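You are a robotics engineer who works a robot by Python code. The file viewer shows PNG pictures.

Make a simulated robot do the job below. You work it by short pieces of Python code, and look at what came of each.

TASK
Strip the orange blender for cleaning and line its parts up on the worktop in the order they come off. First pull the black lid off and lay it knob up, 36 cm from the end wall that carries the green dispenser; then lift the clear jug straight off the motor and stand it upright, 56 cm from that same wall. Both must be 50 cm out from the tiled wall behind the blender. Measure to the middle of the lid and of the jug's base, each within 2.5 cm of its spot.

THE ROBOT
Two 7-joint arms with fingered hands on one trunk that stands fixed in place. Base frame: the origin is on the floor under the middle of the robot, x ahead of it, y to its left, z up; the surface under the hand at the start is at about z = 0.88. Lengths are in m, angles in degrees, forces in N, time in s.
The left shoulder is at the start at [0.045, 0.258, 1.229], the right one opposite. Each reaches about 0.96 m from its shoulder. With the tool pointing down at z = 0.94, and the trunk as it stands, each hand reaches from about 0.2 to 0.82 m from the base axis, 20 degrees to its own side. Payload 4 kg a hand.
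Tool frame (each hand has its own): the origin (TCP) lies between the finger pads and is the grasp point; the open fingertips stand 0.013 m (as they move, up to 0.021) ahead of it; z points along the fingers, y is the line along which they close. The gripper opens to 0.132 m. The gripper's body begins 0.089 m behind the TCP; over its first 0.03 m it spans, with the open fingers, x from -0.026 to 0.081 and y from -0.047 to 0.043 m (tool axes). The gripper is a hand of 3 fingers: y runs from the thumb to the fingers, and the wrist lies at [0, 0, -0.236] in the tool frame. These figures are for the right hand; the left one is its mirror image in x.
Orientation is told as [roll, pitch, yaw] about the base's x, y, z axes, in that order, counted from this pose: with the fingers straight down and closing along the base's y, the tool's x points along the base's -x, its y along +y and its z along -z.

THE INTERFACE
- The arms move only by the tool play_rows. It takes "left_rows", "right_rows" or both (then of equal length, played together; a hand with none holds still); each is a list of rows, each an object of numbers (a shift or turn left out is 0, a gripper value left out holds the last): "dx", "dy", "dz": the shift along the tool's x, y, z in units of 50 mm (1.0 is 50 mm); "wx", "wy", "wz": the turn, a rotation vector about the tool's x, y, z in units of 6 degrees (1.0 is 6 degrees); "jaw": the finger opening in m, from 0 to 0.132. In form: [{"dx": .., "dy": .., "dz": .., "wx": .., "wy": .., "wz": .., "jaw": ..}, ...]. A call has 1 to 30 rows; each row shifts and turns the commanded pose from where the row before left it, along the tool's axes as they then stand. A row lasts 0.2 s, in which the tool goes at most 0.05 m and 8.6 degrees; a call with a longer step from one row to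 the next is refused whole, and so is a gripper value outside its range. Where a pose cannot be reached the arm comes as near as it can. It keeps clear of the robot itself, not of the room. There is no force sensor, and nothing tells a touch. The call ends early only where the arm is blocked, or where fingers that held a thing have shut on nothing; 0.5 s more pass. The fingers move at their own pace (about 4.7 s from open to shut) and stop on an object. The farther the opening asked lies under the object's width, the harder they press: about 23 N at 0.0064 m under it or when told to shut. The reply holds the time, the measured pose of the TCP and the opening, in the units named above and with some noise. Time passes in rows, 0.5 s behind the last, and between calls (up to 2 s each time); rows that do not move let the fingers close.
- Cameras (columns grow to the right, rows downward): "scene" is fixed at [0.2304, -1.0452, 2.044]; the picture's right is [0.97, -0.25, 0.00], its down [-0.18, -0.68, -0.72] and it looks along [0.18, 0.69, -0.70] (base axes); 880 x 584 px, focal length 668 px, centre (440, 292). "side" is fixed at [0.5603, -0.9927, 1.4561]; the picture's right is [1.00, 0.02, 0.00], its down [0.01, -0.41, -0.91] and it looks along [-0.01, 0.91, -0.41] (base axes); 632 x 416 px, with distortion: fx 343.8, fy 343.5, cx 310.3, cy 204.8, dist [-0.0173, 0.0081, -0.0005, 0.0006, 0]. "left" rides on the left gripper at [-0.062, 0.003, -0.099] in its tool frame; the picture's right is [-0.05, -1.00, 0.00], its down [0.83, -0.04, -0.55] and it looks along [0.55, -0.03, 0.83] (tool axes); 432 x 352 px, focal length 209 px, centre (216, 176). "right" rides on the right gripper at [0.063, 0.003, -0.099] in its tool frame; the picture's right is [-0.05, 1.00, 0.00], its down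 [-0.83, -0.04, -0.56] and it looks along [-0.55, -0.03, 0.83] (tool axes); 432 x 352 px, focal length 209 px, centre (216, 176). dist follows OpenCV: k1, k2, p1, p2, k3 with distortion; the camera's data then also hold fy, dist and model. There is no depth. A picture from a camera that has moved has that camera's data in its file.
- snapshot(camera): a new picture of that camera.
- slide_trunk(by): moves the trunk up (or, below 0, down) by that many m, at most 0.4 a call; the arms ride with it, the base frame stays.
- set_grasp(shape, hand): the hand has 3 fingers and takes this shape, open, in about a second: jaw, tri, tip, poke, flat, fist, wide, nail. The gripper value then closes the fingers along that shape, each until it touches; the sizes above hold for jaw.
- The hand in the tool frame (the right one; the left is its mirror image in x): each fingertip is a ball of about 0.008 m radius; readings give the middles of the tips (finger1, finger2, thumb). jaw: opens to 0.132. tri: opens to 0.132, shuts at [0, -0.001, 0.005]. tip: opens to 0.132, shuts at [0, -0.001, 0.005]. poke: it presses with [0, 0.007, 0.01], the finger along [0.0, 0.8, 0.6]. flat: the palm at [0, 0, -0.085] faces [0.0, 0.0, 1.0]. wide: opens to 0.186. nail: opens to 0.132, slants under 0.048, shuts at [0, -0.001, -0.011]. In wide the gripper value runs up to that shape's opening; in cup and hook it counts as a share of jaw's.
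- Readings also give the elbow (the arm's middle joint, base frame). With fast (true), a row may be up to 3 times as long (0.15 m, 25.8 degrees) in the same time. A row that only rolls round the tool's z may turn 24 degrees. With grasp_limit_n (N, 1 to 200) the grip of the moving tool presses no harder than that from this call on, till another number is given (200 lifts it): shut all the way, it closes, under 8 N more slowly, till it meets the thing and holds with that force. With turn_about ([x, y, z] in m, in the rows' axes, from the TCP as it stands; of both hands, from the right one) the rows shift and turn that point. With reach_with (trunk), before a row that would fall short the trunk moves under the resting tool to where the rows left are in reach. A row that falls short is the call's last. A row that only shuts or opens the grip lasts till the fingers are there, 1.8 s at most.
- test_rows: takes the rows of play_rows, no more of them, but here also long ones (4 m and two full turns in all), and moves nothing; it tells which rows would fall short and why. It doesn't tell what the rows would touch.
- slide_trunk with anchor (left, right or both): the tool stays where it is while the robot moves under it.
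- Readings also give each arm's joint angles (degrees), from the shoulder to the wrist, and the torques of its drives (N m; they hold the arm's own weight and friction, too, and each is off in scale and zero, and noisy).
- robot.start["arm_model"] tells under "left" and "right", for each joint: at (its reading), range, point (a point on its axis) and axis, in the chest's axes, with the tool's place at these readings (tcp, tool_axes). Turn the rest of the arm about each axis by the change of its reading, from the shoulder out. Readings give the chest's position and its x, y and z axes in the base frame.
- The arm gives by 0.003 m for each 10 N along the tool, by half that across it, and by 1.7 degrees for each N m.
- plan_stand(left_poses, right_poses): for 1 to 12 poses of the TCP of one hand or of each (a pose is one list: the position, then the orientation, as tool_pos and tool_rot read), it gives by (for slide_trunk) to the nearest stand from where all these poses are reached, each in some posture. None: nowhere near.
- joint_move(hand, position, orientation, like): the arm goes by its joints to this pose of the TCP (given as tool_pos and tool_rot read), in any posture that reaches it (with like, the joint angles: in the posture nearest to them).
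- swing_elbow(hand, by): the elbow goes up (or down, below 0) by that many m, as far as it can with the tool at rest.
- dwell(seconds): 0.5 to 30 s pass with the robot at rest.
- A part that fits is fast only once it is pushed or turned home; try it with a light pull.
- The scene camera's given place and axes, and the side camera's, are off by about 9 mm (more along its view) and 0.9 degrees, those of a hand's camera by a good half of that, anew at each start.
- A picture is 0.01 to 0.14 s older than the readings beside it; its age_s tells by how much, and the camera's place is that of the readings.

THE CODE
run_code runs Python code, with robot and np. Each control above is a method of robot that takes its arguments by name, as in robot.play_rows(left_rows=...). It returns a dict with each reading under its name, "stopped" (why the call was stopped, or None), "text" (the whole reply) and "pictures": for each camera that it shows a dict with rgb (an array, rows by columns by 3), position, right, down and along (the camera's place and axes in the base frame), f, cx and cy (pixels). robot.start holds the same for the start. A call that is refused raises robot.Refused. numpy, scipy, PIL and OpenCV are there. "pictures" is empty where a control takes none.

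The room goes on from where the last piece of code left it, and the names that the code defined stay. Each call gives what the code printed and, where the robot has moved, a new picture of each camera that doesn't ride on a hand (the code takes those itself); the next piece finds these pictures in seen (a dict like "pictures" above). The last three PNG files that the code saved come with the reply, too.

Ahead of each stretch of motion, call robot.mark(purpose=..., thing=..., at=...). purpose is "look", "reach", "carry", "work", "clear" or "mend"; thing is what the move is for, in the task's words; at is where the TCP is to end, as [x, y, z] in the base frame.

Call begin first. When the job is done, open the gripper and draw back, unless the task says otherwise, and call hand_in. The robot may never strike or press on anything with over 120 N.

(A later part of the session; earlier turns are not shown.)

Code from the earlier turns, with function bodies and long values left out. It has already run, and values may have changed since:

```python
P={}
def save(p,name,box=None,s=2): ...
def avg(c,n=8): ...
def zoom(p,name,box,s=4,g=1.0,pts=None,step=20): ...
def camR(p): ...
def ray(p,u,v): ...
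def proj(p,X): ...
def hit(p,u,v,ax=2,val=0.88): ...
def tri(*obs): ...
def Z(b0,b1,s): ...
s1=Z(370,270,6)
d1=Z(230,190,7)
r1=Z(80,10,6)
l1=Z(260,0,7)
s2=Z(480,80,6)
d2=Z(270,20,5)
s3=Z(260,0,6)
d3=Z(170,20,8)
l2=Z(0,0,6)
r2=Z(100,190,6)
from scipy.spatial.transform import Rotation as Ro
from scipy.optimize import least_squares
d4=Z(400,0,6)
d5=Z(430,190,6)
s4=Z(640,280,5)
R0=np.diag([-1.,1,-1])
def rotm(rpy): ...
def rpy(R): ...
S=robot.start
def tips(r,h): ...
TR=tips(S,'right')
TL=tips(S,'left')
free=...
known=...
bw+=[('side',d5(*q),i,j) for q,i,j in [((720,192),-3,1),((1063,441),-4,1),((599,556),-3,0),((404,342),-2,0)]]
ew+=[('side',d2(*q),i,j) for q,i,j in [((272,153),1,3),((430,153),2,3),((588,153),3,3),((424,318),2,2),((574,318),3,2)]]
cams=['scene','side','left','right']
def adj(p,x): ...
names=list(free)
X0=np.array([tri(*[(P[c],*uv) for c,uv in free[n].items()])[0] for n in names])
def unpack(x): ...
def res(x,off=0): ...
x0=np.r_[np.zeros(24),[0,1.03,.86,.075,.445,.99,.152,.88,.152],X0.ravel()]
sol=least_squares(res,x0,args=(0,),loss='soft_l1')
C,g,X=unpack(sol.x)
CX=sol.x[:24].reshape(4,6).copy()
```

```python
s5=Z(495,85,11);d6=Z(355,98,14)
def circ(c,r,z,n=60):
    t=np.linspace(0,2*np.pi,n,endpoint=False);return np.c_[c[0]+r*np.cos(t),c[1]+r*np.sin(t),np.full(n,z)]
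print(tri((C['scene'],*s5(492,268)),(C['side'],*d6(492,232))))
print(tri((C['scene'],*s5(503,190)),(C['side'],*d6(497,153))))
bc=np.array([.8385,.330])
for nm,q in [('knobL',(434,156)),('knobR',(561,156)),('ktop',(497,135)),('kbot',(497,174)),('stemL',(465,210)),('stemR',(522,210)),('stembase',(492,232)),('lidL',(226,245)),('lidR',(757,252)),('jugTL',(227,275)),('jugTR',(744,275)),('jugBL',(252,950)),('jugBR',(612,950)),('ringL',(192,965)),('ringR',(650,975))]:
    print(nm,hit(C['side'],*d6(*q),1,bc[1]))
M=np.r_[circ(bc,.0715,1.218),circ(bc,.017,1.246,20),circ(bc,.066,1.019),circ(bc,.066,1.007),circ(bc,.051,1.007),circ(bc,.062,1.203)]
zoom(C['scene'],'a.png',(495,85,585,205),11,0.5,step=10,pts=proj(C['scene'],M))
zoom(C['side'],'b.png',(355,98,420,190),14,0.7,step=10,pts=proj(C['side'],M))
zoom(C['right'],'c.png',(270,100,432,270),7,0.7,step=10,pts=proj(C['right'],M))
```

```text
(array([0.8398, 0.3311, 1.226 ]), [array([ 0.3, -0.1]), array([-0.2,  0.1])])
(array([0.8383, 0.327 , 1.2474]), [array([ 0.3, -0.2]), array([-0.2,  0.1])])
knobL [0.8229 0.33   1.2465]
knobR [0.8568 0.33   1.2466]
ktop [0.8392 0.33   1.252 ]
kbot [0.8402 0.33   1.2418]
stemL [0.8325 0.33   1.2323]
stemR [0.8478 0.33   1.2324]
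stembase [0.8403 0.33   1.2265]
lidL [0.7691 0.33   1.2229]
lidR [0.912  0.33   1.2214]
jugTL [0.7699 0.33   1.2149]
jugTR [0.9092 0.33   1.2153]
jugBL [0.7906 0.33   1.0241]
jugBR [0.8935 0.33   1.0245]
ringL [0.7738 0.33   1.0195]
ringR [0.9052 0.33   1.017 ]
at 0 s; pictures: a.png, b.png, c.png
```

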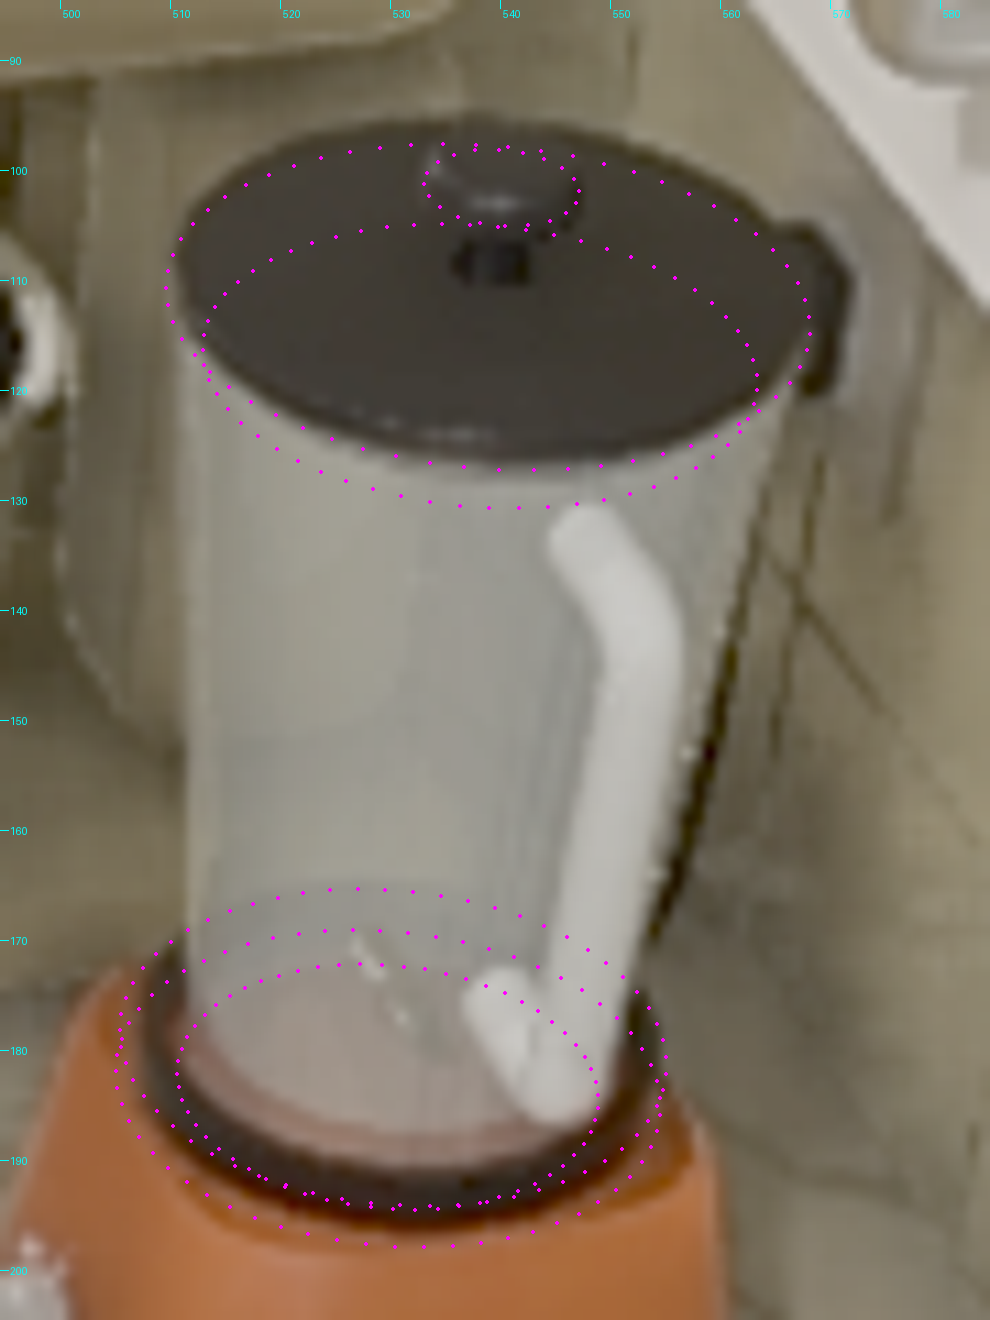

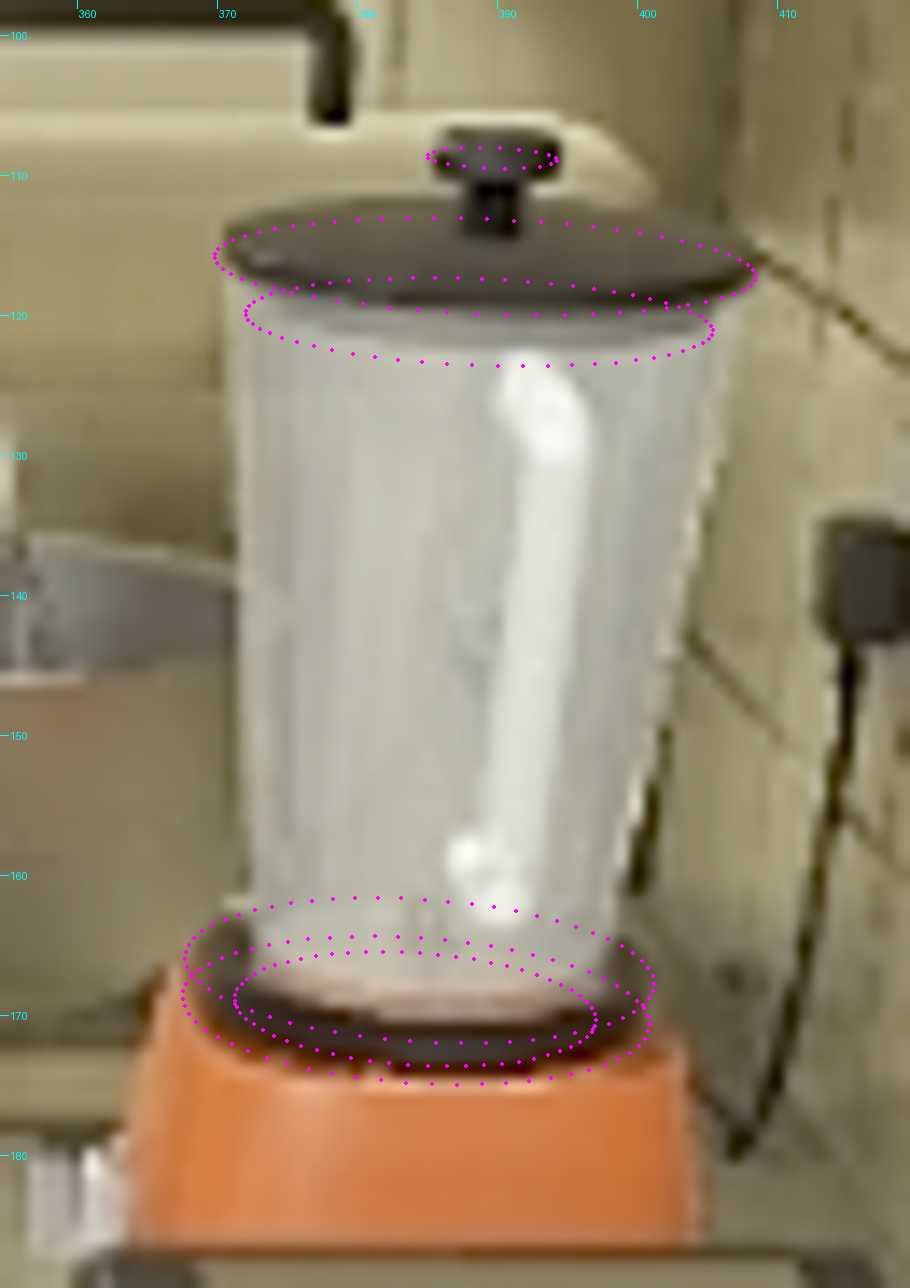

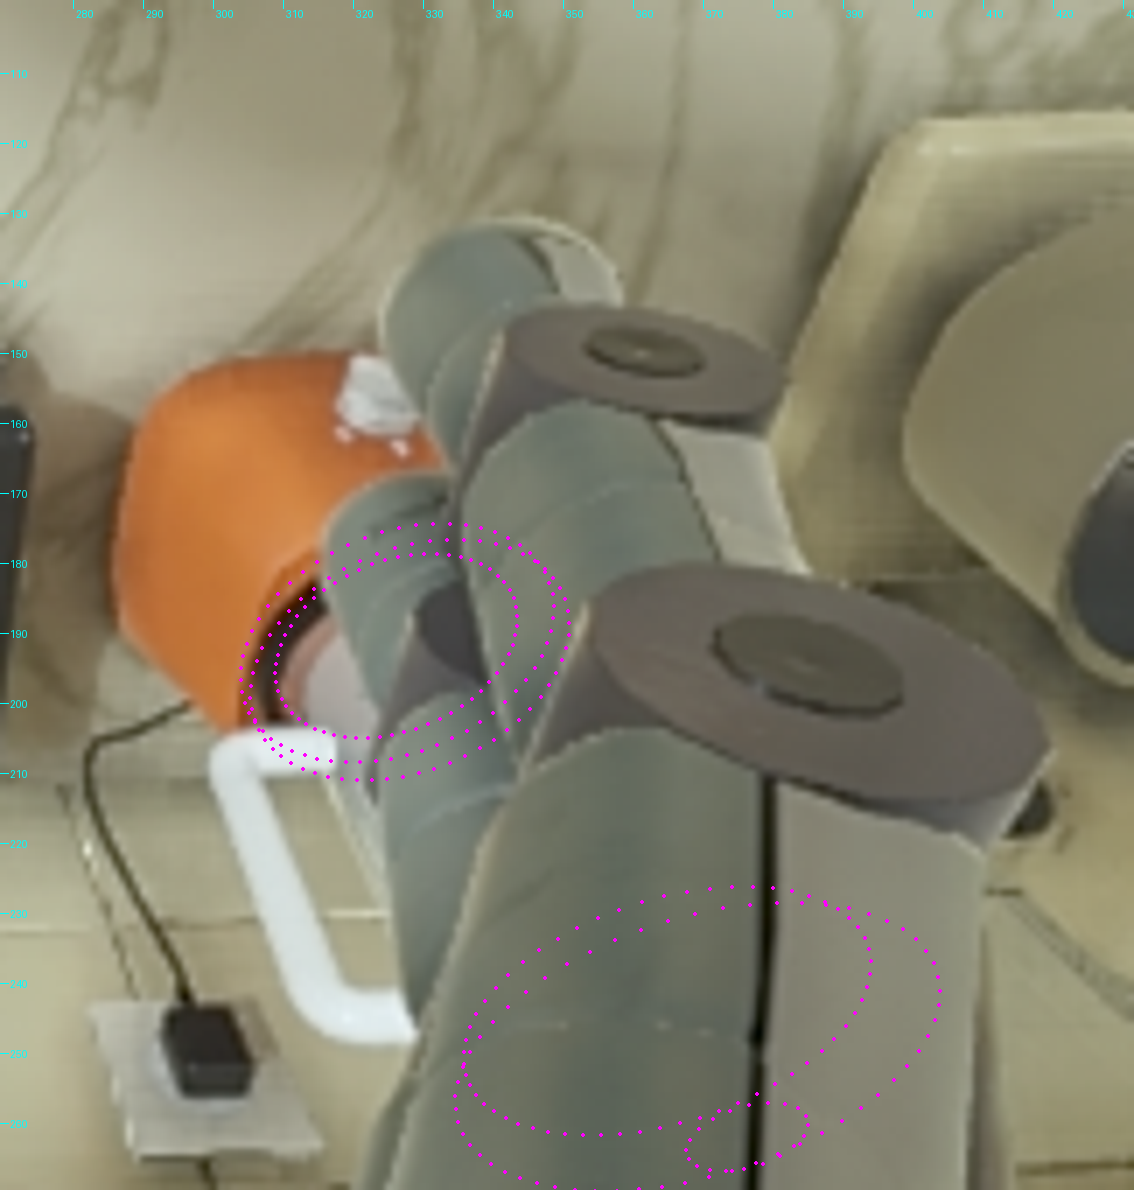

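```python
AM=S['arm_model']['left']
def fk(q,st=S,h='left'):
    m=S['arm_model'][h]
    pts=np.array(m['point']+[m['tcp']],float);ax=np.array(m['axis'],float);R=np.array(m['tool_axes']).T
    for i in range(7):
        Q=Ro.from_rotvec(ax[i]/np.linalg.norm(ax[i])*np.radians(q[i]-m['at'][i])).as_matrix()
        pts[i+1:]=pts[i]+(pts[i+1:]-pts[i])@Q.T; ax[i+1:]=ax[i+1:]@Q.T; R=Q@R
    Cc=np.array(st['chest axes']).T
    return np.array(st['chest position'])+pts@Cc.T,Cc@R
q0=np.array(S['left_joint angles']);print(fk(q0))
def rows_from(p0,Ra,poses):
    rows=[]
    for e in poses:
        p,R=e[0],e[1]
        d=Ra.T@(np.array(p)-p0)/.05;w=Ro.from_matrix(Ra.T@R).as_rotvec(degrees=True)/6
        r=dict(zip(['dx','dy','dz','wx','wy','wz'],map(float,np.r_[d,w])))
        if len(e)>2 and e[2] is not None: r['jaw']=float(e[2])
        rows.append(r);p0=np.array(p);Ra=R
    return rows
RL=rotm([0,-47,0]);RJ=rotm([0,-80,-15])
path=[([.70,.333,1.31],RL),([.837,.333,1.25],RL),([.837,.333,1.275],RL),([.66,.38,1.27],RL),([.534,.487,1.1],RL),([.534,.487,.92],RL),([.53,.48,1.0],RL),([.7,.37,1.16],RJ),([.84,.333,1.14],RJ),([.84,.333,1.19],RJ),([.65,.3,1.17],RJ),([.534,.287,1.0],RJ)]
t=robot.test_rows(left_rows=rows_from(np.array(S['left_tool_pos']),rotm(S['left_tool_rot']),path));print(t['text'])
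print(robot.plan_stand(left_poses=[list(map(float,np.r_[p,rpy(R)])) for p,R in path])['text'])
print('mixer base',hit(C['scene'],*s3(1095,1085)),hit(C['side'],*d2(330,795)),hit(C['scene'],*s3(1003,860),2,.91))
print('mixer handle',tri((C['scene'],503.5,46),(C['side'],*d2(543,395))))
print('bowl',tri((C['scene'],468,114),(C['side'],*d2(425,606))))
print('cab handles',hit(C['scene'],*s2(835,222),0,.705),hit(C['scene'],*s2(690,48),0,.705))
```

```text
(array([[0.0457, 0.1845, 1.2285],
       [0.0457, 0.2581, 1.2286],
       [0.038 , 0.3171, 1.3112],
       [0.0514, 0.454 , 1.5076],
       [0.1412, 0.4965, 1.5807],
       [0.379 , 0.4872, 1.689 ],
       [0.3791, 0.4874, 1.6341],
       [0.3796, 0.4877, 1.4527]]), array([[-1.    , -0.    ,  0.0023],
       [ 0.    ,  1.    ,  0.0019],
       [-0.0023,  0.0018, -1.    ]]))
left hand would fall short: row 12 (row 12: joint 1, 5 at its end (1 is at the shoulder); short by 0.132 m and 0.0 degrees; another posture of the arm reaches the last pose; with reach_with the robot looks for a place from which the rows are in reach)
left fingertips at the last pose, as now bent (base frame): [[0.559, 0.355, 1.014], [0.555, 0.356, 0.99], [0.517, 0.212, 1.002]]
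by: 0.0
mixer base [0.6589 0.5711 0.88  ] [0.6586 0.5667 0.88  ] [0.6507 0.7374 0.91  ]
mixer handle (array([0.849 , 0.6517, 1.2417]), [array([-0.2,  0.1]), array([ 0.2, -0.1])])
bowl (array([0.752 , 0.6466, 1.0465]), [array([-0.8,  0.5]), array([ 0.5, -0.3])])
cab handles [ 0.705  -0.2616  1.5526] [ 0.705  -0.1737  1.5536]
at 0 s; pictures: scene, side
```

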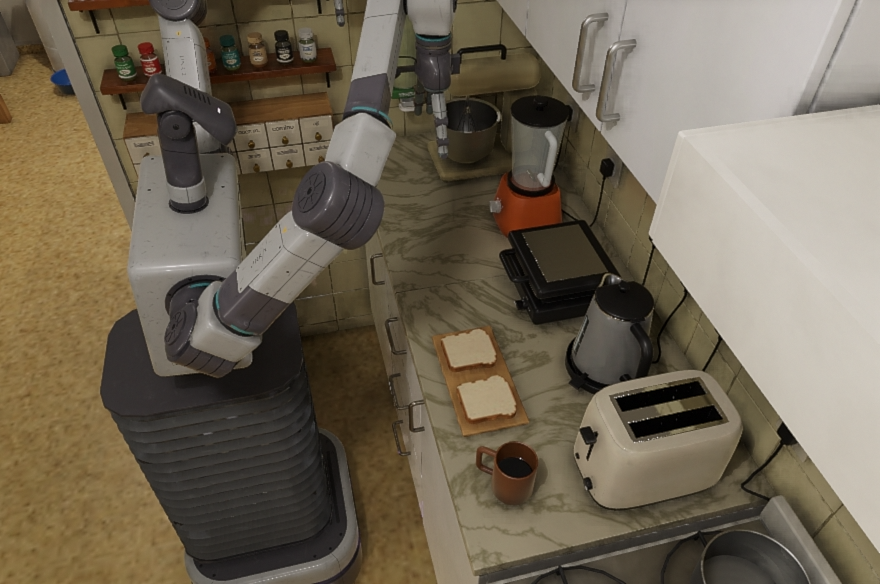

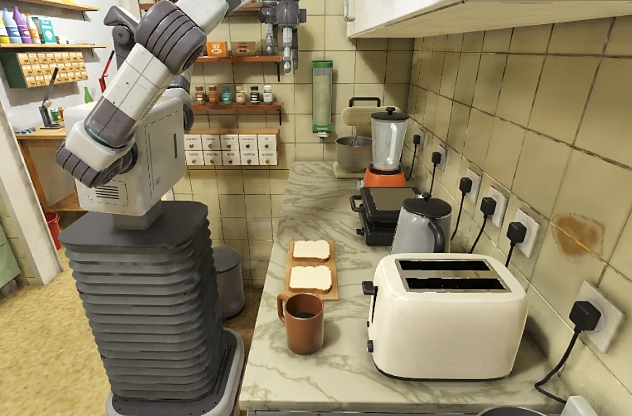

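```python
lim=np.array(AM['range'])
def ik(p,R,qs,w=1e-3,st=S):
    def f(q):
        pts,Rq=fk(q,st)
        return np.r_[(pts[-1]-p)*10,Ro.from_matrix(Rq@R.T).as_rotvec()*3,w*np.radians(q-qs)]
    s=least_squares(f,np.clip(qs,lim[:,0]+1,lim[:,1]-1),bounds=(lim[:,0],lim[:,1]))
    return s.x,np.linalg.norm(s.fun[:6])
rng=np.random.default_rng(0)
pre=np.array([.70,.333,1.32])
for nm,p,R in [('pre',pre,RL),('jugplace',np.array([.534,.287,1.0]),RJ),('lidplace',np.array([.534,.487,.92]),RL)]:
    sols=[]
    for k in range(30):
        q,e=ik(p,R,rng.uniform(lim[:,0],lim[:,1]))
        if e<.005: sols.append(q)
    print(nm)
    for q in sorted(sols,key=lambda q:q[1]): print(q.round(0),fk(q)[0][3].round(3))
```

```text
pre
[  87.  -23.   28.   85.  -35. -105.   66.] [0.364 0.139 1.203]
[  85.  -23.   42.   98.  141.  106. -133.] [0.365 0.145 1.19 ]
[  78.  -10.   28.   95.  158.  112. -121.] [0.375 0.214 1.152]
[  75.   18.    3.   88. -164.  111.  -94.] [0.359 0.363 1.144]
[  82.   37.  -20.   84. -138.  101.  -78.] [0.323 0.452 1.189]
[  93.   48.  -42.   82. -122.   91.  -70.] [0.291 0.495 1.239]
[ 151.   52. -126.  102.   88.  -59.  139.] [0.194 0.51  1.404]
[ 132.   55. -100.   80.  -93.   70.  -64.] [0.229 0.518 1.353]
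[127.  55. -93.  80. -97.  72. -64.] [0.236 0.519 1.339]
[-63. 123.  96. 101.  73. -77. 136.] [0.242 0.525 1.308]
[-66. 124. 100. 101.  71. -79. 135.] [0.247 0.524 1.3  ]
[-36. 128.  61.  80. -84.  63. -64.] [0.211 0.51  1.389]
[-35. 128.  60.  80. -84.  62. -64.] [0.21  0.509 1.391]
[-34. 128.  59.  80. -83.  62. -64.] [0.208 0.508 1.394]
[-32. 129.  55.  80. -81.  60. -64.] [0.205 0.505 1.401]
[-23. 131.  45. 102.  93. -54. 139.] [0.184 0.498 1.428]
[-26. 132.  46.  80. -75.  56. -65.] [0.195 0.496 1.422]
[-12. 147.  15.  83. -46.  40. -76.] [0.166 0.436 1.493]
[-12. 147.  15.  83. -46.  40. -76.] [0.166 0.436 1.493]
jugplace
[ -4. -23.  15. 141.  33. -62.  45.] [0.02  0.133 0.912]
[ -4. -23.  15. 141.  33. -62.  45.] [0.02  0.133 0.912]
[ -15.   16.   18.  126. -122.   34. -124.] [-0.044  0.36   0.916]
[-21.  51.  -7. 131. -28. -20. 159.] [-0.026  0.519  1.02 ]
[-21.  56.  -7. 129. -36. -21. 172.] [-0.015  0.538  1.043]
[-21.  56.  -7. 129. -36. -21. 172.] [-0.015  0.538  1.043]
[-23.  81.   7. 138. 164.  32.  -1.] [0.049 0.594 1.169]
[ 102.   87. -138.  126.  -58.  -37. -137.] [0.085 0.596 1.209]
[  95.   88. -131.  126.  -58.  -37. -138.] [0.084 0.596 1.207]
[  70.   88. -105.  126.  -58.  -37. -139.] [0.08  0.596 1.202]
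[  5.  89. -24. 139. 157.  37.  11.] [0.074 0.597 1.208]
[ 34.  89. -53. 140. 157.  37.  12.] [0.077 0.597 1.211]
[  87.   89. -106.  140.  156.   38.   13.] [0.079 0.597 1.215]
[ 39.  89. -57. 140. 157.  37.  12.] [0.077 0.597 1.212]
[ 77.  89. -96. 140. 157.  37.  13.] [0.078 0.597 1.214]
[ 65.  89. -83. 140. 157.  37.  12.] [0.078 0.597 1.213]
[ 63.  89. -81. 140. 157.  37.  12.] [0.078 0.597 1.213]
[ 61.  89. -80. 140. 157.  37.  12.] [0.078 0.597 1.213]
lidplace
[ 39. -23.  50. 119.  -3. -93.  36.] [0.236 0.148 0.968]
[ 39. -23.  50. 119.  -3. -93.  36.] [0.236 0.148 0.968]
[ 36. -21.  48. 120.  -1. -93.  39.] [0.225 0.155 0.957]
[ 10.   2.  27. 123.  19. -85.  69.] [0.099 0.284 0.893]
[  6.   9.  24. 124.  23. -81.  76.] [0.073 0.321 0.895]
[   3.   15.   38.  113. -142.   77. -117.] [0.053 0.364 0.905]
[ -0.  18.  20. 125.  28. -76.  85.] [0.04  0.375 0.908]
[-23.  56.  15. 126.  35. -50. 119.] [-0.016  0.546  1.056]
[ -25.   62.   27.  111. -121.   45.  -81.] [-0.005  0.565  1.088]
[ -43.   75.   36.  110. -119.   35.  -70.] [0.011 0.591 1.165]
[-66.  79.  42. 125.  26. -32. 149.] [0.013 0.596 1.193]
[ -66.   81.   55.  110. -118.   30.  -64.] [0.024 0.597 1.203]
[  73.   97.  -87.  110. -119.   26.  -58.] [0.038 0.599 1.234]
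[  84.   97.  -97.  110. -119.   27.  -59.] [0.035 0.599 1.227]
[  88.   97. -101.  110. -119.   28.  -60.] [0.034 0.599 1.224]
[  99.   98. -111.  110. -118.   29.  -61.] [0.03  0.599 1.216]
[  79.   98. -107.  124.   21.  -28.  159.] [0.026 0.599 1.225]
[ 48.  99. -79. 123.  15. -25. 168.] [0.037 0.598 1.247]
[ 110.   99. -121.  110. -118.   30.  -63.] [0.026 0.598 1.207]
[  14.  102.  -33.  111. -122.   20.  -46.] [0.064 0.594 1.284]
[  11.  104.  -47.  120.    2.  -20. -172.] [0.062 0.593 1.289]
[  11.  104.  -47.  120.    2.  -20. -172.] [0.062 0.593 1.289]
[   2.  106.  -23.  111. -127.   18.  -36.] [0.081 0.587 1.31 ]
[-19. 126. -28. 112. -50. -17. -99.] [0.151 0.541 1.387]
[-26. 140. -14. 123. 164.  25.  64.] [0.209 0.48  1.43 ]
[-26. 141. -14. 123. 164.  26.  64.] [0.209 0.479 1.43 ]
[-31. 147. -29. 110. -62. -29. -67.] [0.235 0.456 1.432]
at 0 s; pictures: none, as the robot has not moved
```

```python
for like in ([93,48,-42,82,-122,91,-70],[127,55,-93,80,-97,72,-64],[80,35,-15,84,-140,101,-78]):
    q1,e=ik(pre,RL,np.array(like,float));print(q1.round(),e)
    for s in np.linspace(0,1,9):
        pts,R=fk(q0+(q1-q0)*s);print(round(s,2),'el',pts[3].round(3),'wr',pts[5].round(3),'tcp',pts[-1].round(3),R[:,2].round(2))
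```

```text
[  93.   48.  -42.   82. -122.   91.  -70.] 9.029222534332058e-09
0.0 el [0.051 0.454 1.508] wr [0.379 0.487 1.689] tcp [0.38  0.488 1.453] [ 0.  0. -1.]
0.12 el [0.015 0.51  1.456] wr [0.331 0.588 1.644] tcp [0.353 0.578 1.409] [ 0.1  -0.04 -0.99]
0.25 el [0.001 0.554 1.393] wr [0.311 0.656 1.576] tcp [0.35  0.637 1.344] [ 0.17 -0.08 -0.98]
0.38 el [0.012 0.583 1.326] wr [0.325 0.688 1.503] tcp [0.377 0.661 1.274] [ 0.22 -0.11 -0.97]
0.5 el [0.048 0.597 1.268] wr [0.367 0.681 1.444] tcp [0.432 0.651 1.218] [ 0.28 -0.13 -0.95]
0.62 el [0.102 0.594 1.225] wr [0.424 0.636 1.41 ] tcp [0.506 0.609 1.19 ] [ 0.35 -0.11 -0.93]
0.75 el [0.167 0.576 1.205] wr [0.481 0.558 1.409] tcp [0.586 0.539 1.198] [ 0.44 -0.08 -0.89]
0.88 el [0.234 0.542 1.211] wr [0.519 0.454 1.436] tcp [0.655 0.446 1.243] [ 0.58 -0.04 -0.82]
1.0 el [0.291 0.495 1.239] wr [0.527 0.333 1.481] tcp [0.7   0.333 1.32 ] [ 0.73  0.   -0.68]
[127.  55. -93.  80. -97.  72. -64.] 3.0206185154904395e-09
0.0 el [0.051 0.454 1.508] wr [0.379 0.487 1.689] tcp [0.38  0.488 1.453] [ 0.  0. -1.]
0.12 el [-0.003  0.509  1.455] wr [0.305 0.612 1.643] tcp [0.341 0.595 1.41 ] [ 0.15 -0.07 -0.99]
0.25 el [-0.026  0.552  1.387] wr [0.273 0.697 1.56 ] tcp [0.333 0.662 1.334] [ 0.26 -0.15 -0.96]
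0.38 el [-0.016  0.581  1.318] wr [0.29  0.733 1.471] tcp [0.367 0.682 1.253] [ 0.32 -0.21 -0.92]
0.5 el [0.023 0.596 1.265] wr [0.349 0.718 1.404] tcp [0.436 0.658 1.193] [ 0.37 -0.25 -0.89]
0.62 el [0.083 0.597 1.238] wr [0.424 0.657 1.378] tcp [0.522 0.598 1.171] [ 0.41 -0.25 -0.88]
0.75 el [0.147 0.583 1.243] wr [0.489 0.563 1.393] tcp [0.603 0.514 1.191] [ 0.48 -0.2  -0.85]
0.88 el [0.202 0.557 1.279] wr [0.525 0.449 1.434] tcp [0.665 0.422 1.245] [ 0.59 -0.11 -0.8 ]
1.0 el [0.235 0.519 1.339] wr [0.527 0.333 1.481] tcp [0.7   0.333 1.32 ] [ 0.73  0.   -0.68]
[  81.   35.  -17.   84. -141.  103.  -80.] 2.4690324959708594e-08
0.0 el [0.051 0.454 1.508] wr [0.379 0.487 1.689] tcp [0.38  0.488 1.453] [ 0.  0. -1.]
0.12 el [0.023 0.515 1.452] wr [0.341 0.582 1.639] tcp [0.357 0.573 1.403] [ 0.07 -0.03 -1.  ]
0.25 el [0.016 0.561 1.382] wr [0.329 0.644 1.57 ] tcp [0.358 0.629 1.336] [ 0.12 -0.07 -0.99]
0.38 el [0.033 0.589 1.31 ] wr [0.345 0.671 1.499] tcp [0.387 0.651 1.267] [ 0.18 -0.08 -0.98]
0.5 el [0.073 0.598 1.244] wr [0.385 0.661 1.441] tcp [0.442 0.64  1.212] [ 0.24 -0.09 -0.97]
0.62 el [0.132 0.586 1.194] wr [0.437 0.617 1.408] tcp [0.514 0.599 1.185] [ 0.33 -0.07 -0.94]
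0.75 el [0.2   0.555 1.166] wr [0.488 0.542 1.405] tcp [0.592 0.531 1.193] [ 0.44 -0.05 -0.9 ]
0.88 el [0.269 0.507 1.163] wr [0.522 0.445 1.432] tcp [0.659 0.441 1.239] [ 0.58 -0.02 -0.82]
1.0 el [0.328 0.444 1.183] wr [0.527 0.333 1.481] tcp [0.7   0.333 1.32 ] [ 0.73  0.   -0.68]
at 0 s; pictures: none, as the robot has not moved
```

```python
print({k:v for k,v in t.items() if k!='pictures'})
p0=np.array(S['left_tool_pos']);Ra=rotm(S['left_tool_rot'])
for ly in (0,20,-15):
  for jy in (-45,-30,-15,0,15):
    RL2=rotm([0,-47,ly]);RJ=rotm([0,-78,-18]);RJ2=rotm([0,-78,jy])
    path=[([.70,.333,1.31],RL),([.837,.333,1.25],RL),([.837,.333,1.275],RL),([.66,.38,1.27],RL),([.534,.487,1.1],RL2),([.534,.487,.92],RL2),([.53,.48,1.0],RL2),([.7,.37,1.16],RJ),([.84,.333,1.14],RJ),([.84,.333,1.19],RJ),([.65,.3,1.17],RJ2),([.534,.287,1.05],RJ2),([.534,.287,1.0],RJ2),(np.array([.534,.287,1.0])-RJ2[:,2]*.09,RJ2)]
    t=robot.test_rows(left_rows=rows_from(p0,Ra,path));print(ly,jy,t['text'].split('\n')[0][:260])
```

```text
{'stopped': None, 'text': 'left hand would fall short: row 12 (row 12: joint 1, 5 at its end (1 is at the shoulder); short by 0.132 m and 0.0 degrees; another posture of the arm reaches the last pose; with reach_with the robot looks for a place from which the rows are in reach)\nleft fingertips at the last pose, as now bent (base frame): [[0.559, 0.355, 1.014], [0.555, 0.356, 0.99], [0.517, 0.212, 1.002]]', 'left hand would fall short': 'row 12 (row 12: joint 1, 5 at its end (1 is at the shoulder); short by 0.132 m and 0.0 degrees; another posture of the arm reaches the last pose; with reach_with the robot looks for a place from which the rows are in reach)', 'left fingertips at the last pose, as now bent (base frame)': [[0.559, 0.355, 1.014], [0.555, 0.356, 0.99],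 [0.517, 0.212, 1.002]]}
0 -45 every row is in reach
0 -30 every row is in reach
0 -15 every row is in reach
0 0 left hand would fall short: row 14 (row 14: joint 1, 4 at its end (1 is at the shoulder); short by 0.013 m and 0.0 degrees; the last pose is in reach with the trunk moved by 0.05 m; with reach_with the robot looks for a place from which the rows are in reach)
0 15 left hand would fall short: row 14 (row 14: joint 1, 4 at its end (1 is at the shoulder); short by 0.03 m and 0.0 degrees; another posture of the arm reaches the last pose; with reach_with the robot looks for a place from which the rows are in reach)
20 -45 every row is in reach
20 -30 every row is in reach
20 -15 left hand would fall short: row 12 (row 12: joint 1, 5 at its end (1 is at the shoulder); short by 0.052 m and 0.0 degrees; another posture of the arm reaches the last pose; with reach_with the robot looks for a place from which the rows are in reach)
20 0 left hand would fall short: row 12, 13, 14 (row 12: joint 1, 5 at its end (1 is at the shoulder); short by 0.095 m and 0.0 degrees; the last pose is in reach with the trunk moved by 0.05 m; with reach_with the robot looks for a place from which the rows are in
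20 15 left hand would fall short: row 13, 14 (row 13: joint 2, 5 at its end (1 is at the shoulder); short by 0.023 m and 1.0 degrees; another posture of the arm reaches the last pose; with reach_with the robot looks for a place from which the rows are in reach)
-15 -45 left hand would fall short: row 9, 10, 11, 12, 13, 14 (row 9: joint 1 at its end (1 is at the shoulder); short by 0.086 m and 1.0 degrees; another posture of the arm reaches the last pose; with reach_with the robot looks for a place from which the rows are in 
-15 -30 left hand would fall short: row 9, 10, 11, 12, 13, 14 (row 9: joint 1 at its end (1 is at the shoulder); short by 0.086 m and 1.0 degrees; another posture of the arm reaches the last pose; with reach_with the robot looks for a place from which the rows are in 
-15 -15 left hand would fall short: row 9, 10 (row 9: joint 1 at its end (1 is at the shoulder); short by 0.086 m and 1.0 degrees; another posture of the arm reaches the last pose; with reach_with the robot looks for a place from which the rows are in reach)
-15 0 left hand would fall short: row 9, 10, 14 (row 9: joint 1 at its end (1 is at the shoulder); short by 0.086 m and 1.0 degrees; the last pose is in reach with the trunk moved by 0.05 m; with reach_with the robot looks for a place from which the rows are in reac
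-15 15 left hand would fall short: row 9, 10, 14 (row 9: joint 1 at its end (1 is at the shoulder); short by 0.086 m and 1.0 degrees; another posture of the arm reaches the last pose; with reach_with the robot looks for a place from which the rows are in reach)
at 0 s; pictures: scene, side
```

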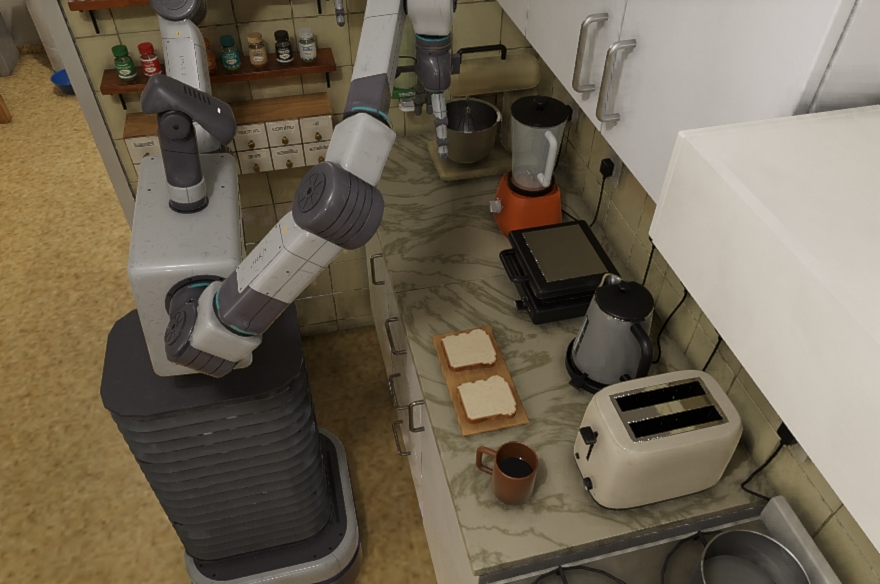

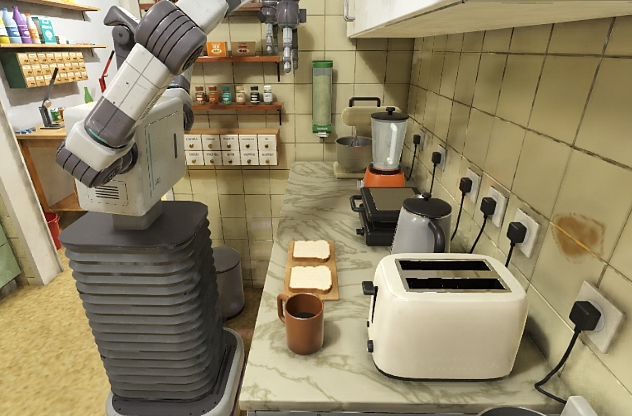

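```python
from scipy.spatial.transform import Slerp
from scipy.interpolate import PchipInterpolator
ST=S
def pose(): return np.array(ST['left_tool_pos']),rotm(ST['left_tool_rot'])
def plan(wps,jaw=None,v=.04,w=6.5,nmin=2,start=None):
    p0,Ra=start or pose()
    ps=[p0]+[np.array(p,float) for p,_ in wps];Rs=[Ra]+[R for _,R in wps]
    seg=[max(np.linalg.norm(ps[i+1]-ps[i])/v,np.degrees(Ro.from_matrix(Rs[i].T@Rs[i+1]).magnitude())/w,1e-3) for i in range(len(wps))]
    s=np.r_[0,np.cumsum(seg)];L=s[-1]
    n=max(nmin,int(np.ceil(L+2)))
    sp=np.ones(n)
    for i,k in enumerate((.35,.72)):
        if i<n/2: sp[i]=sp[-1-i]=k
    u=np.minimum(np.cumsum(sp)/sp.sum()*L,L)
    f=PchipInterpolator(s,np.array(ps));sl=Slerp(s,Ro.from_matrix(Rs))
    return rows_from(p0,Ra,[(f(x),sl(x).as_matrix(),jaw) for x in u])
def show(r):
    for k in ['stopped','time_s','left_tool_pos','left_tool_rot','left_opening','left_fingertips','left_joint angles','left_joint torques','left_elbow','chest position']: print(k,r.get(k))
def go(rows,**kw):
    global ST
    ST=robot.play_rows(left_rows=rows,**kw);show(ST);return ST
RL=rotm([0,-47,0]);pre=[.73,.333,1.31]
rows=plan([(pre,RL)],jaw=.07);print(len(rows),robot.test_rows(left_rows=rows)['text'])
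robot.mark(purpose='reach',thing='black lid',at=pre)
go(rows)
L1=avg('left',6);zoom(L1,'a.png',(0,0,432,352),3,.7)
```

```text
13 every row is in reach
left fingertips at the last pose, as now bent (base frame): [[0.74, 0.405, 1.319], [0.724, 0.405, 1.301], [0.731, 0.256, 1.31]]
stopped None
time_s 3.1
left_tool_pos [0.73, 0.3328, 1.3103]
left_tool_rot [-0.2, -47.0, 0.1]
left_opening 0.0694
left_fingertips [[-0.0119, 0.0427, 0.0052], [0.0114, 0.0424, 0.0051], [-0.0003, -0.044, 0.0038]]
left_joint angles [-24.5, 139.2, 34.8, 75.9, -63.5, 48.6, -69.8]
left_joint torques [24.86, 10.13, 9.72, -5.99, 0.89, -0.83, 0.01]
left_elbow [0.2029, 0.4666, 1.445]
chest position [0.0103, 0.0025, 1.2336]
at 3 s; pictures: scene, side, a.png
```

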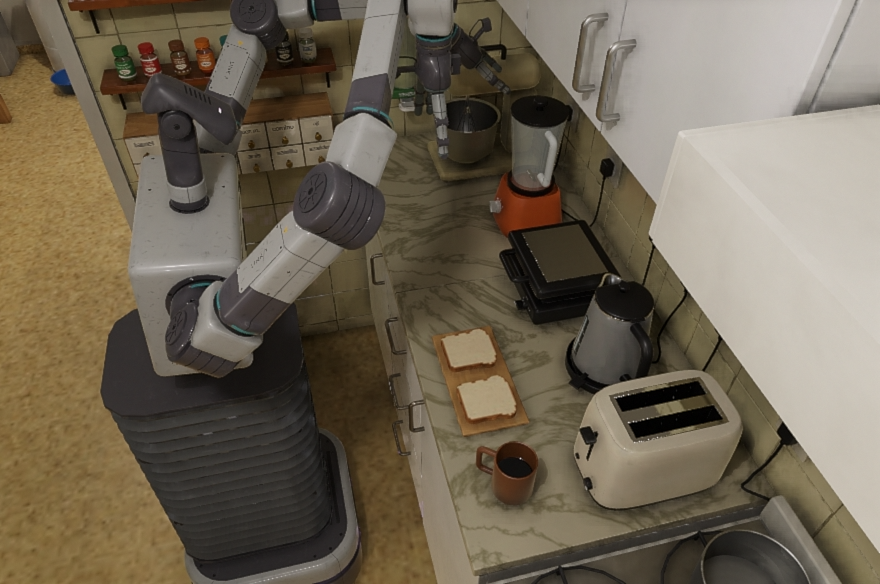

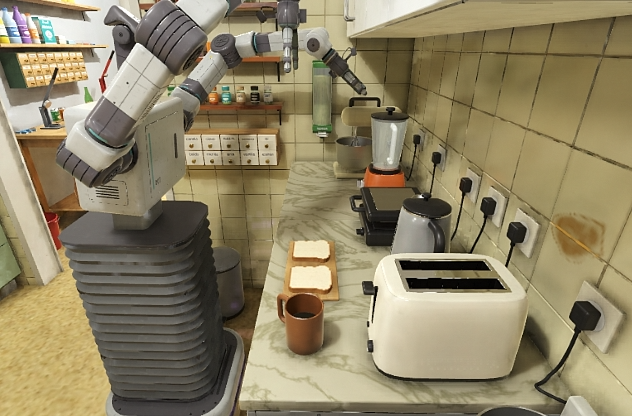

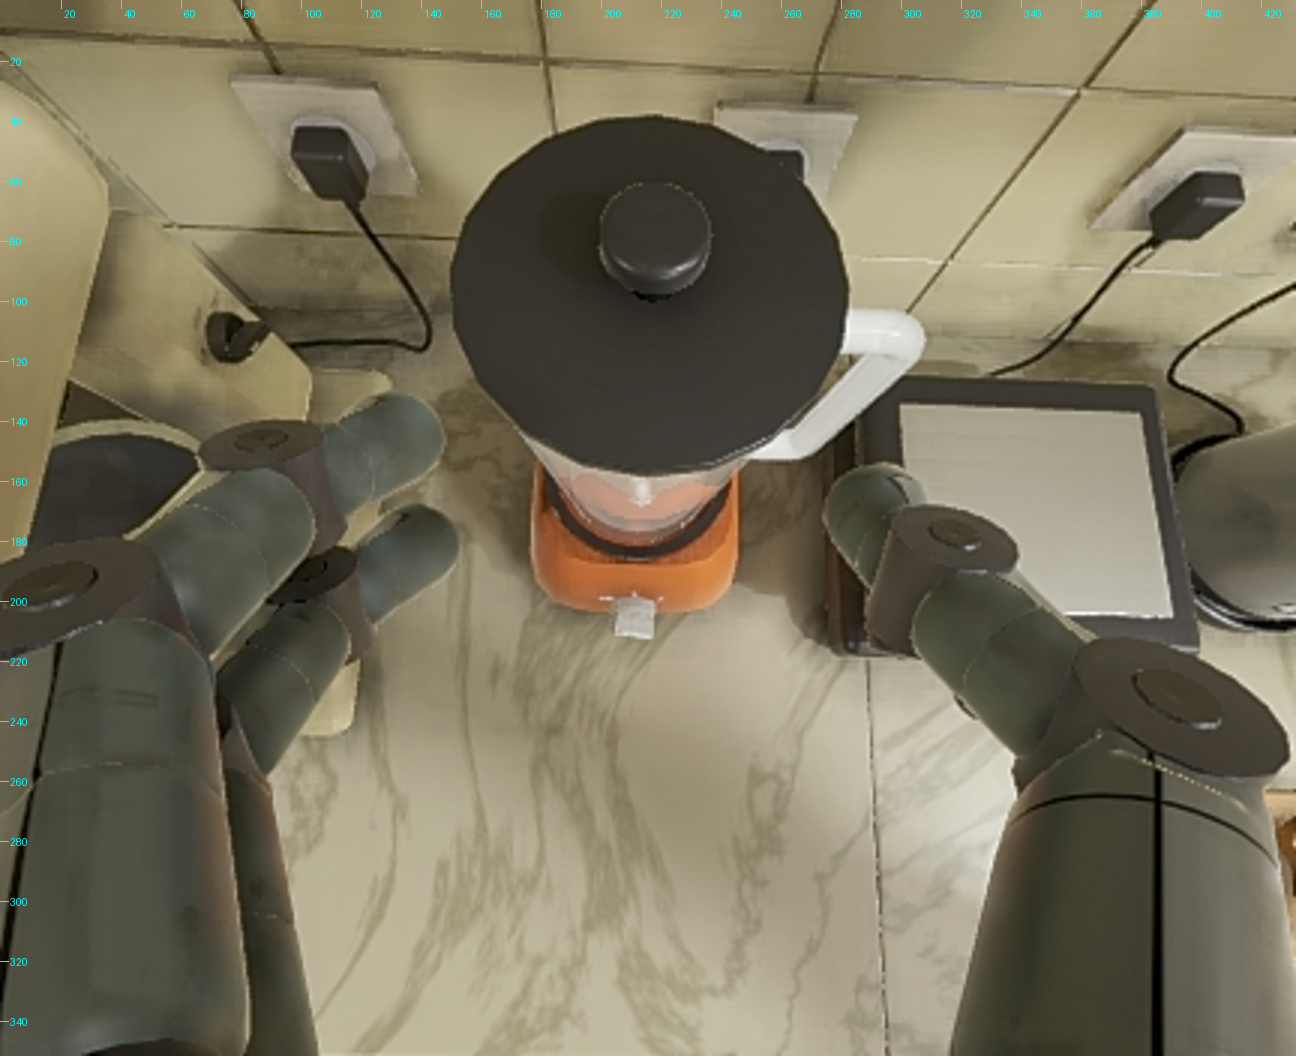

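```python
def cam(c,n=8):
    p=avg(c,n)
    if c in('scene','side'): return adj(p,CX[cams.index(c)])
    return adjh(p,CX[2])
def adjh(p,x):
    Q=camR(p)@camR(P['left']).T
    return adj(p,np.r_[Q@x[:3],Q@x[3:6]])
ST1=ST;T1=tips(ST,'left')
A=adjh(L1,CX[2]);bc=np.array([.840,.333])
M=np.r_[circ(bc,.07,1.223),circ(bc,.017,1.249,20),T1,[[1.0348,.088+i*.1527,.9844+j*.1532] for i in range(0,4) for j in (0,1)]]
zoom(A,'a.png',(70,0,400,230),4,.6,pts=proj(A,M))
D=cam('side');zoom(D,'b.png',(280,10,420,130),9,.7,pts=proj(D,T1))
E=cam('scene');zoom(E,'c.png',(430,0,590,140),8,.6,pts=proj(E,T1))
```

```text
at 3 s; pictures: a.png, b.png, c.png
```

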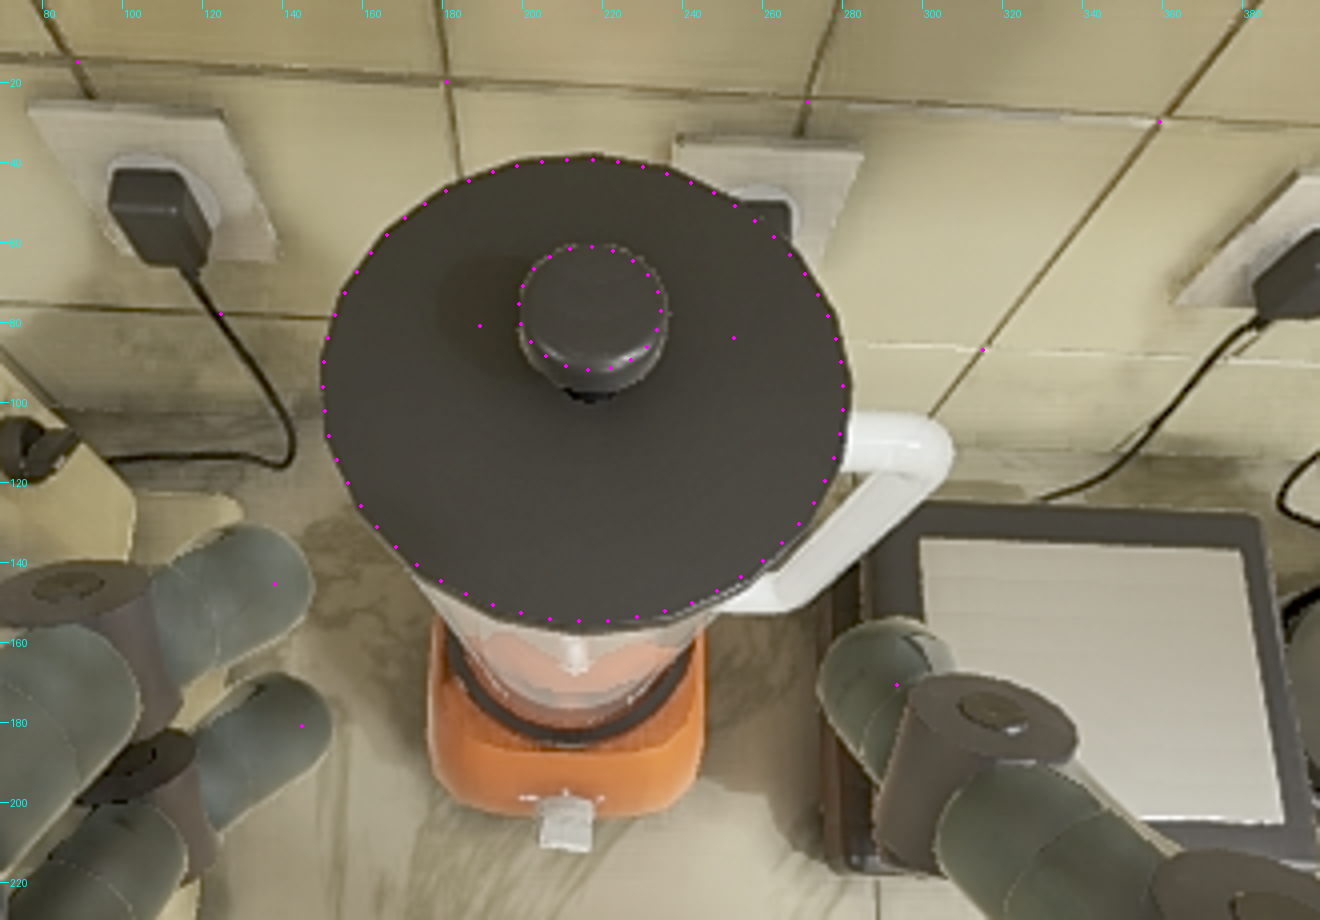

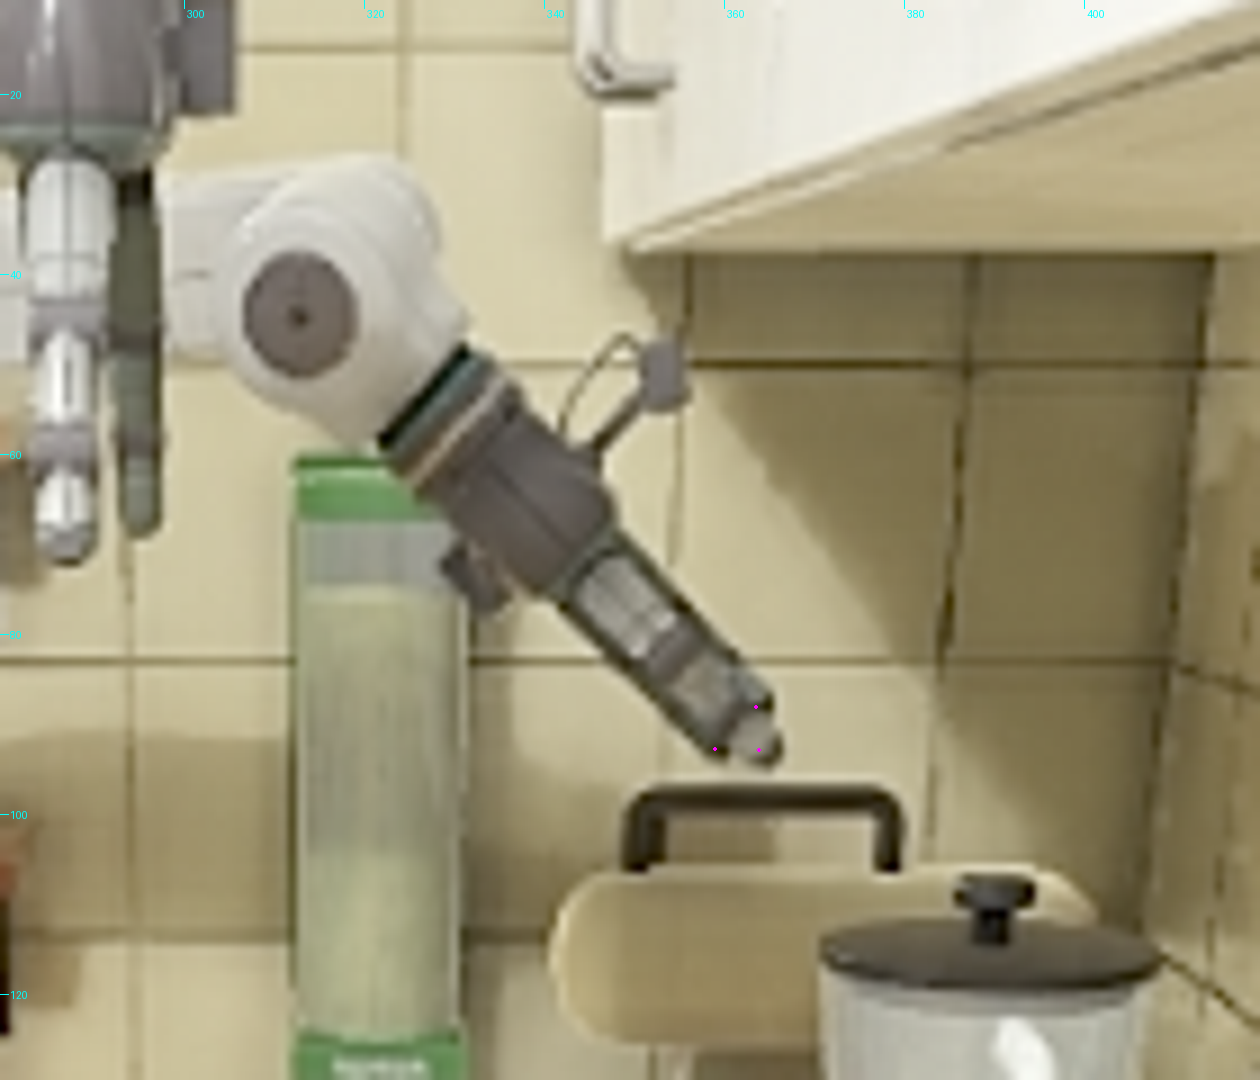

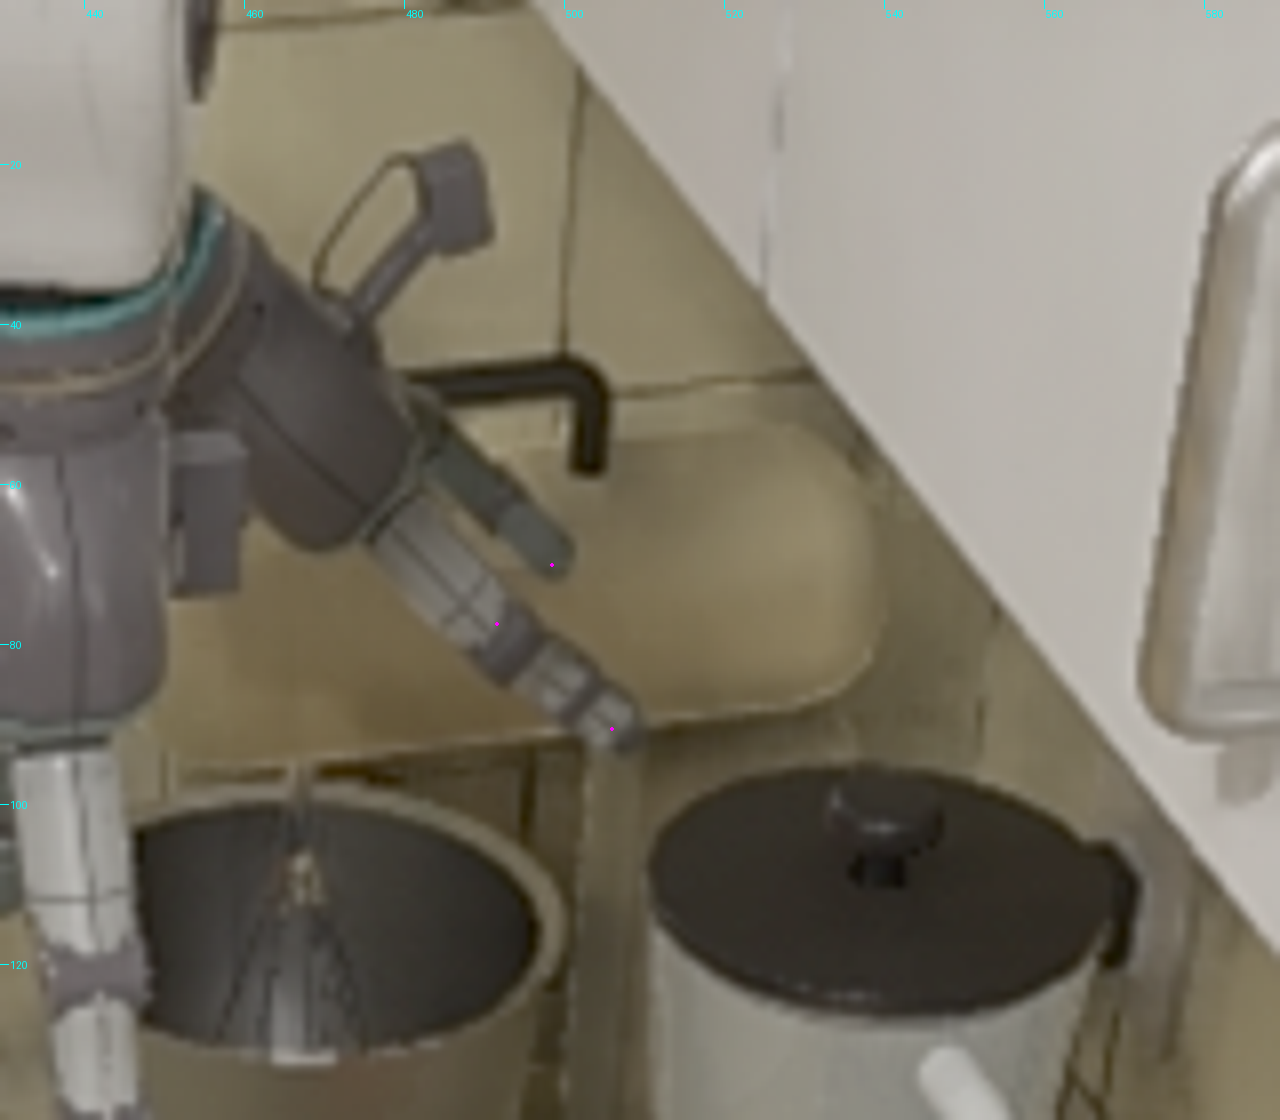

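```python
d7=Z(280,10,9);p,R=pose()
RL=rotm([0,-49,0]);K=np.array([.840,.3330,1.2445]);G=K-RL[:,2]*.0046
top=[]
for q in [(370,153),(405,166),(430,200),(440,235),(625,335),(675,338)]:
    w=hit(D,*d7(*q),1,.35);loc=R.T@(w-p);top.append((G+RL@loc)[2]);print(loc,G+RL@loc)
if max(top)<1.468:
    robot.mark(purpose='reach',thing='black lid',at=G.tolist())
    go(plan([(G,RL)],jaw=.056,v=.03))
    A=cam('left',4);zoom(A,'a.png',(70,60,380,300),4,.6,pts=proj(A,np.r_[tips(ST,'left'),circ(K,.017,1.249,20)]))
    D=cam('side');zoom(D,'b.png',(310,10,430,130),10,.7,pts=proj(D,np.r_[tips(ST,'left'),[[.705,.333,1.5]]]))
```

```text
[-0.051   0.0166 -0.2567] [0.6763 0.3496 1.4544]
[-0.057   0.0166 -0.2436] [0.69   0.3496 1.4504]
[-0.0551  0.0166 -0.2283] [0.7003 0.3496 1.4389]
[-0.0489  0.0167 -0.2169] [0.7049 0.3497 1.4267]
[-0.073   0.0168 -0.1386] [0.7798 0.3498 1.3936]
[-0.0857  0.0168 -0.1234] [0.7996 0.3498 1.3932]
stopped None
time_s 5.0
left_tool_pos [0.8364, 0.3315, 1.248]
left_tool_rot [0.0, -48.9, -0.2]
left_opening 0.0558
left_fingertips [[-0.0115, 0.036, 0.005], [0.0123, 0.0354, 0.0039], [0.0005, -0.0369, 0.0037]]
left_joint angles [-46.5, 145.9, 45.5, 55.2, -64.0, 43.4, -76.4]
left_joint torques [30.57, 7.42, 9.4, -5.67, 1.12, -0.9, -0.05]
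left_elbow [0.2902, 0.4297, 1.3897]
chest position [0.0113, 0.0015, 1.2319]
at 5 s; pictures: scene, side, a.png, b.png
```

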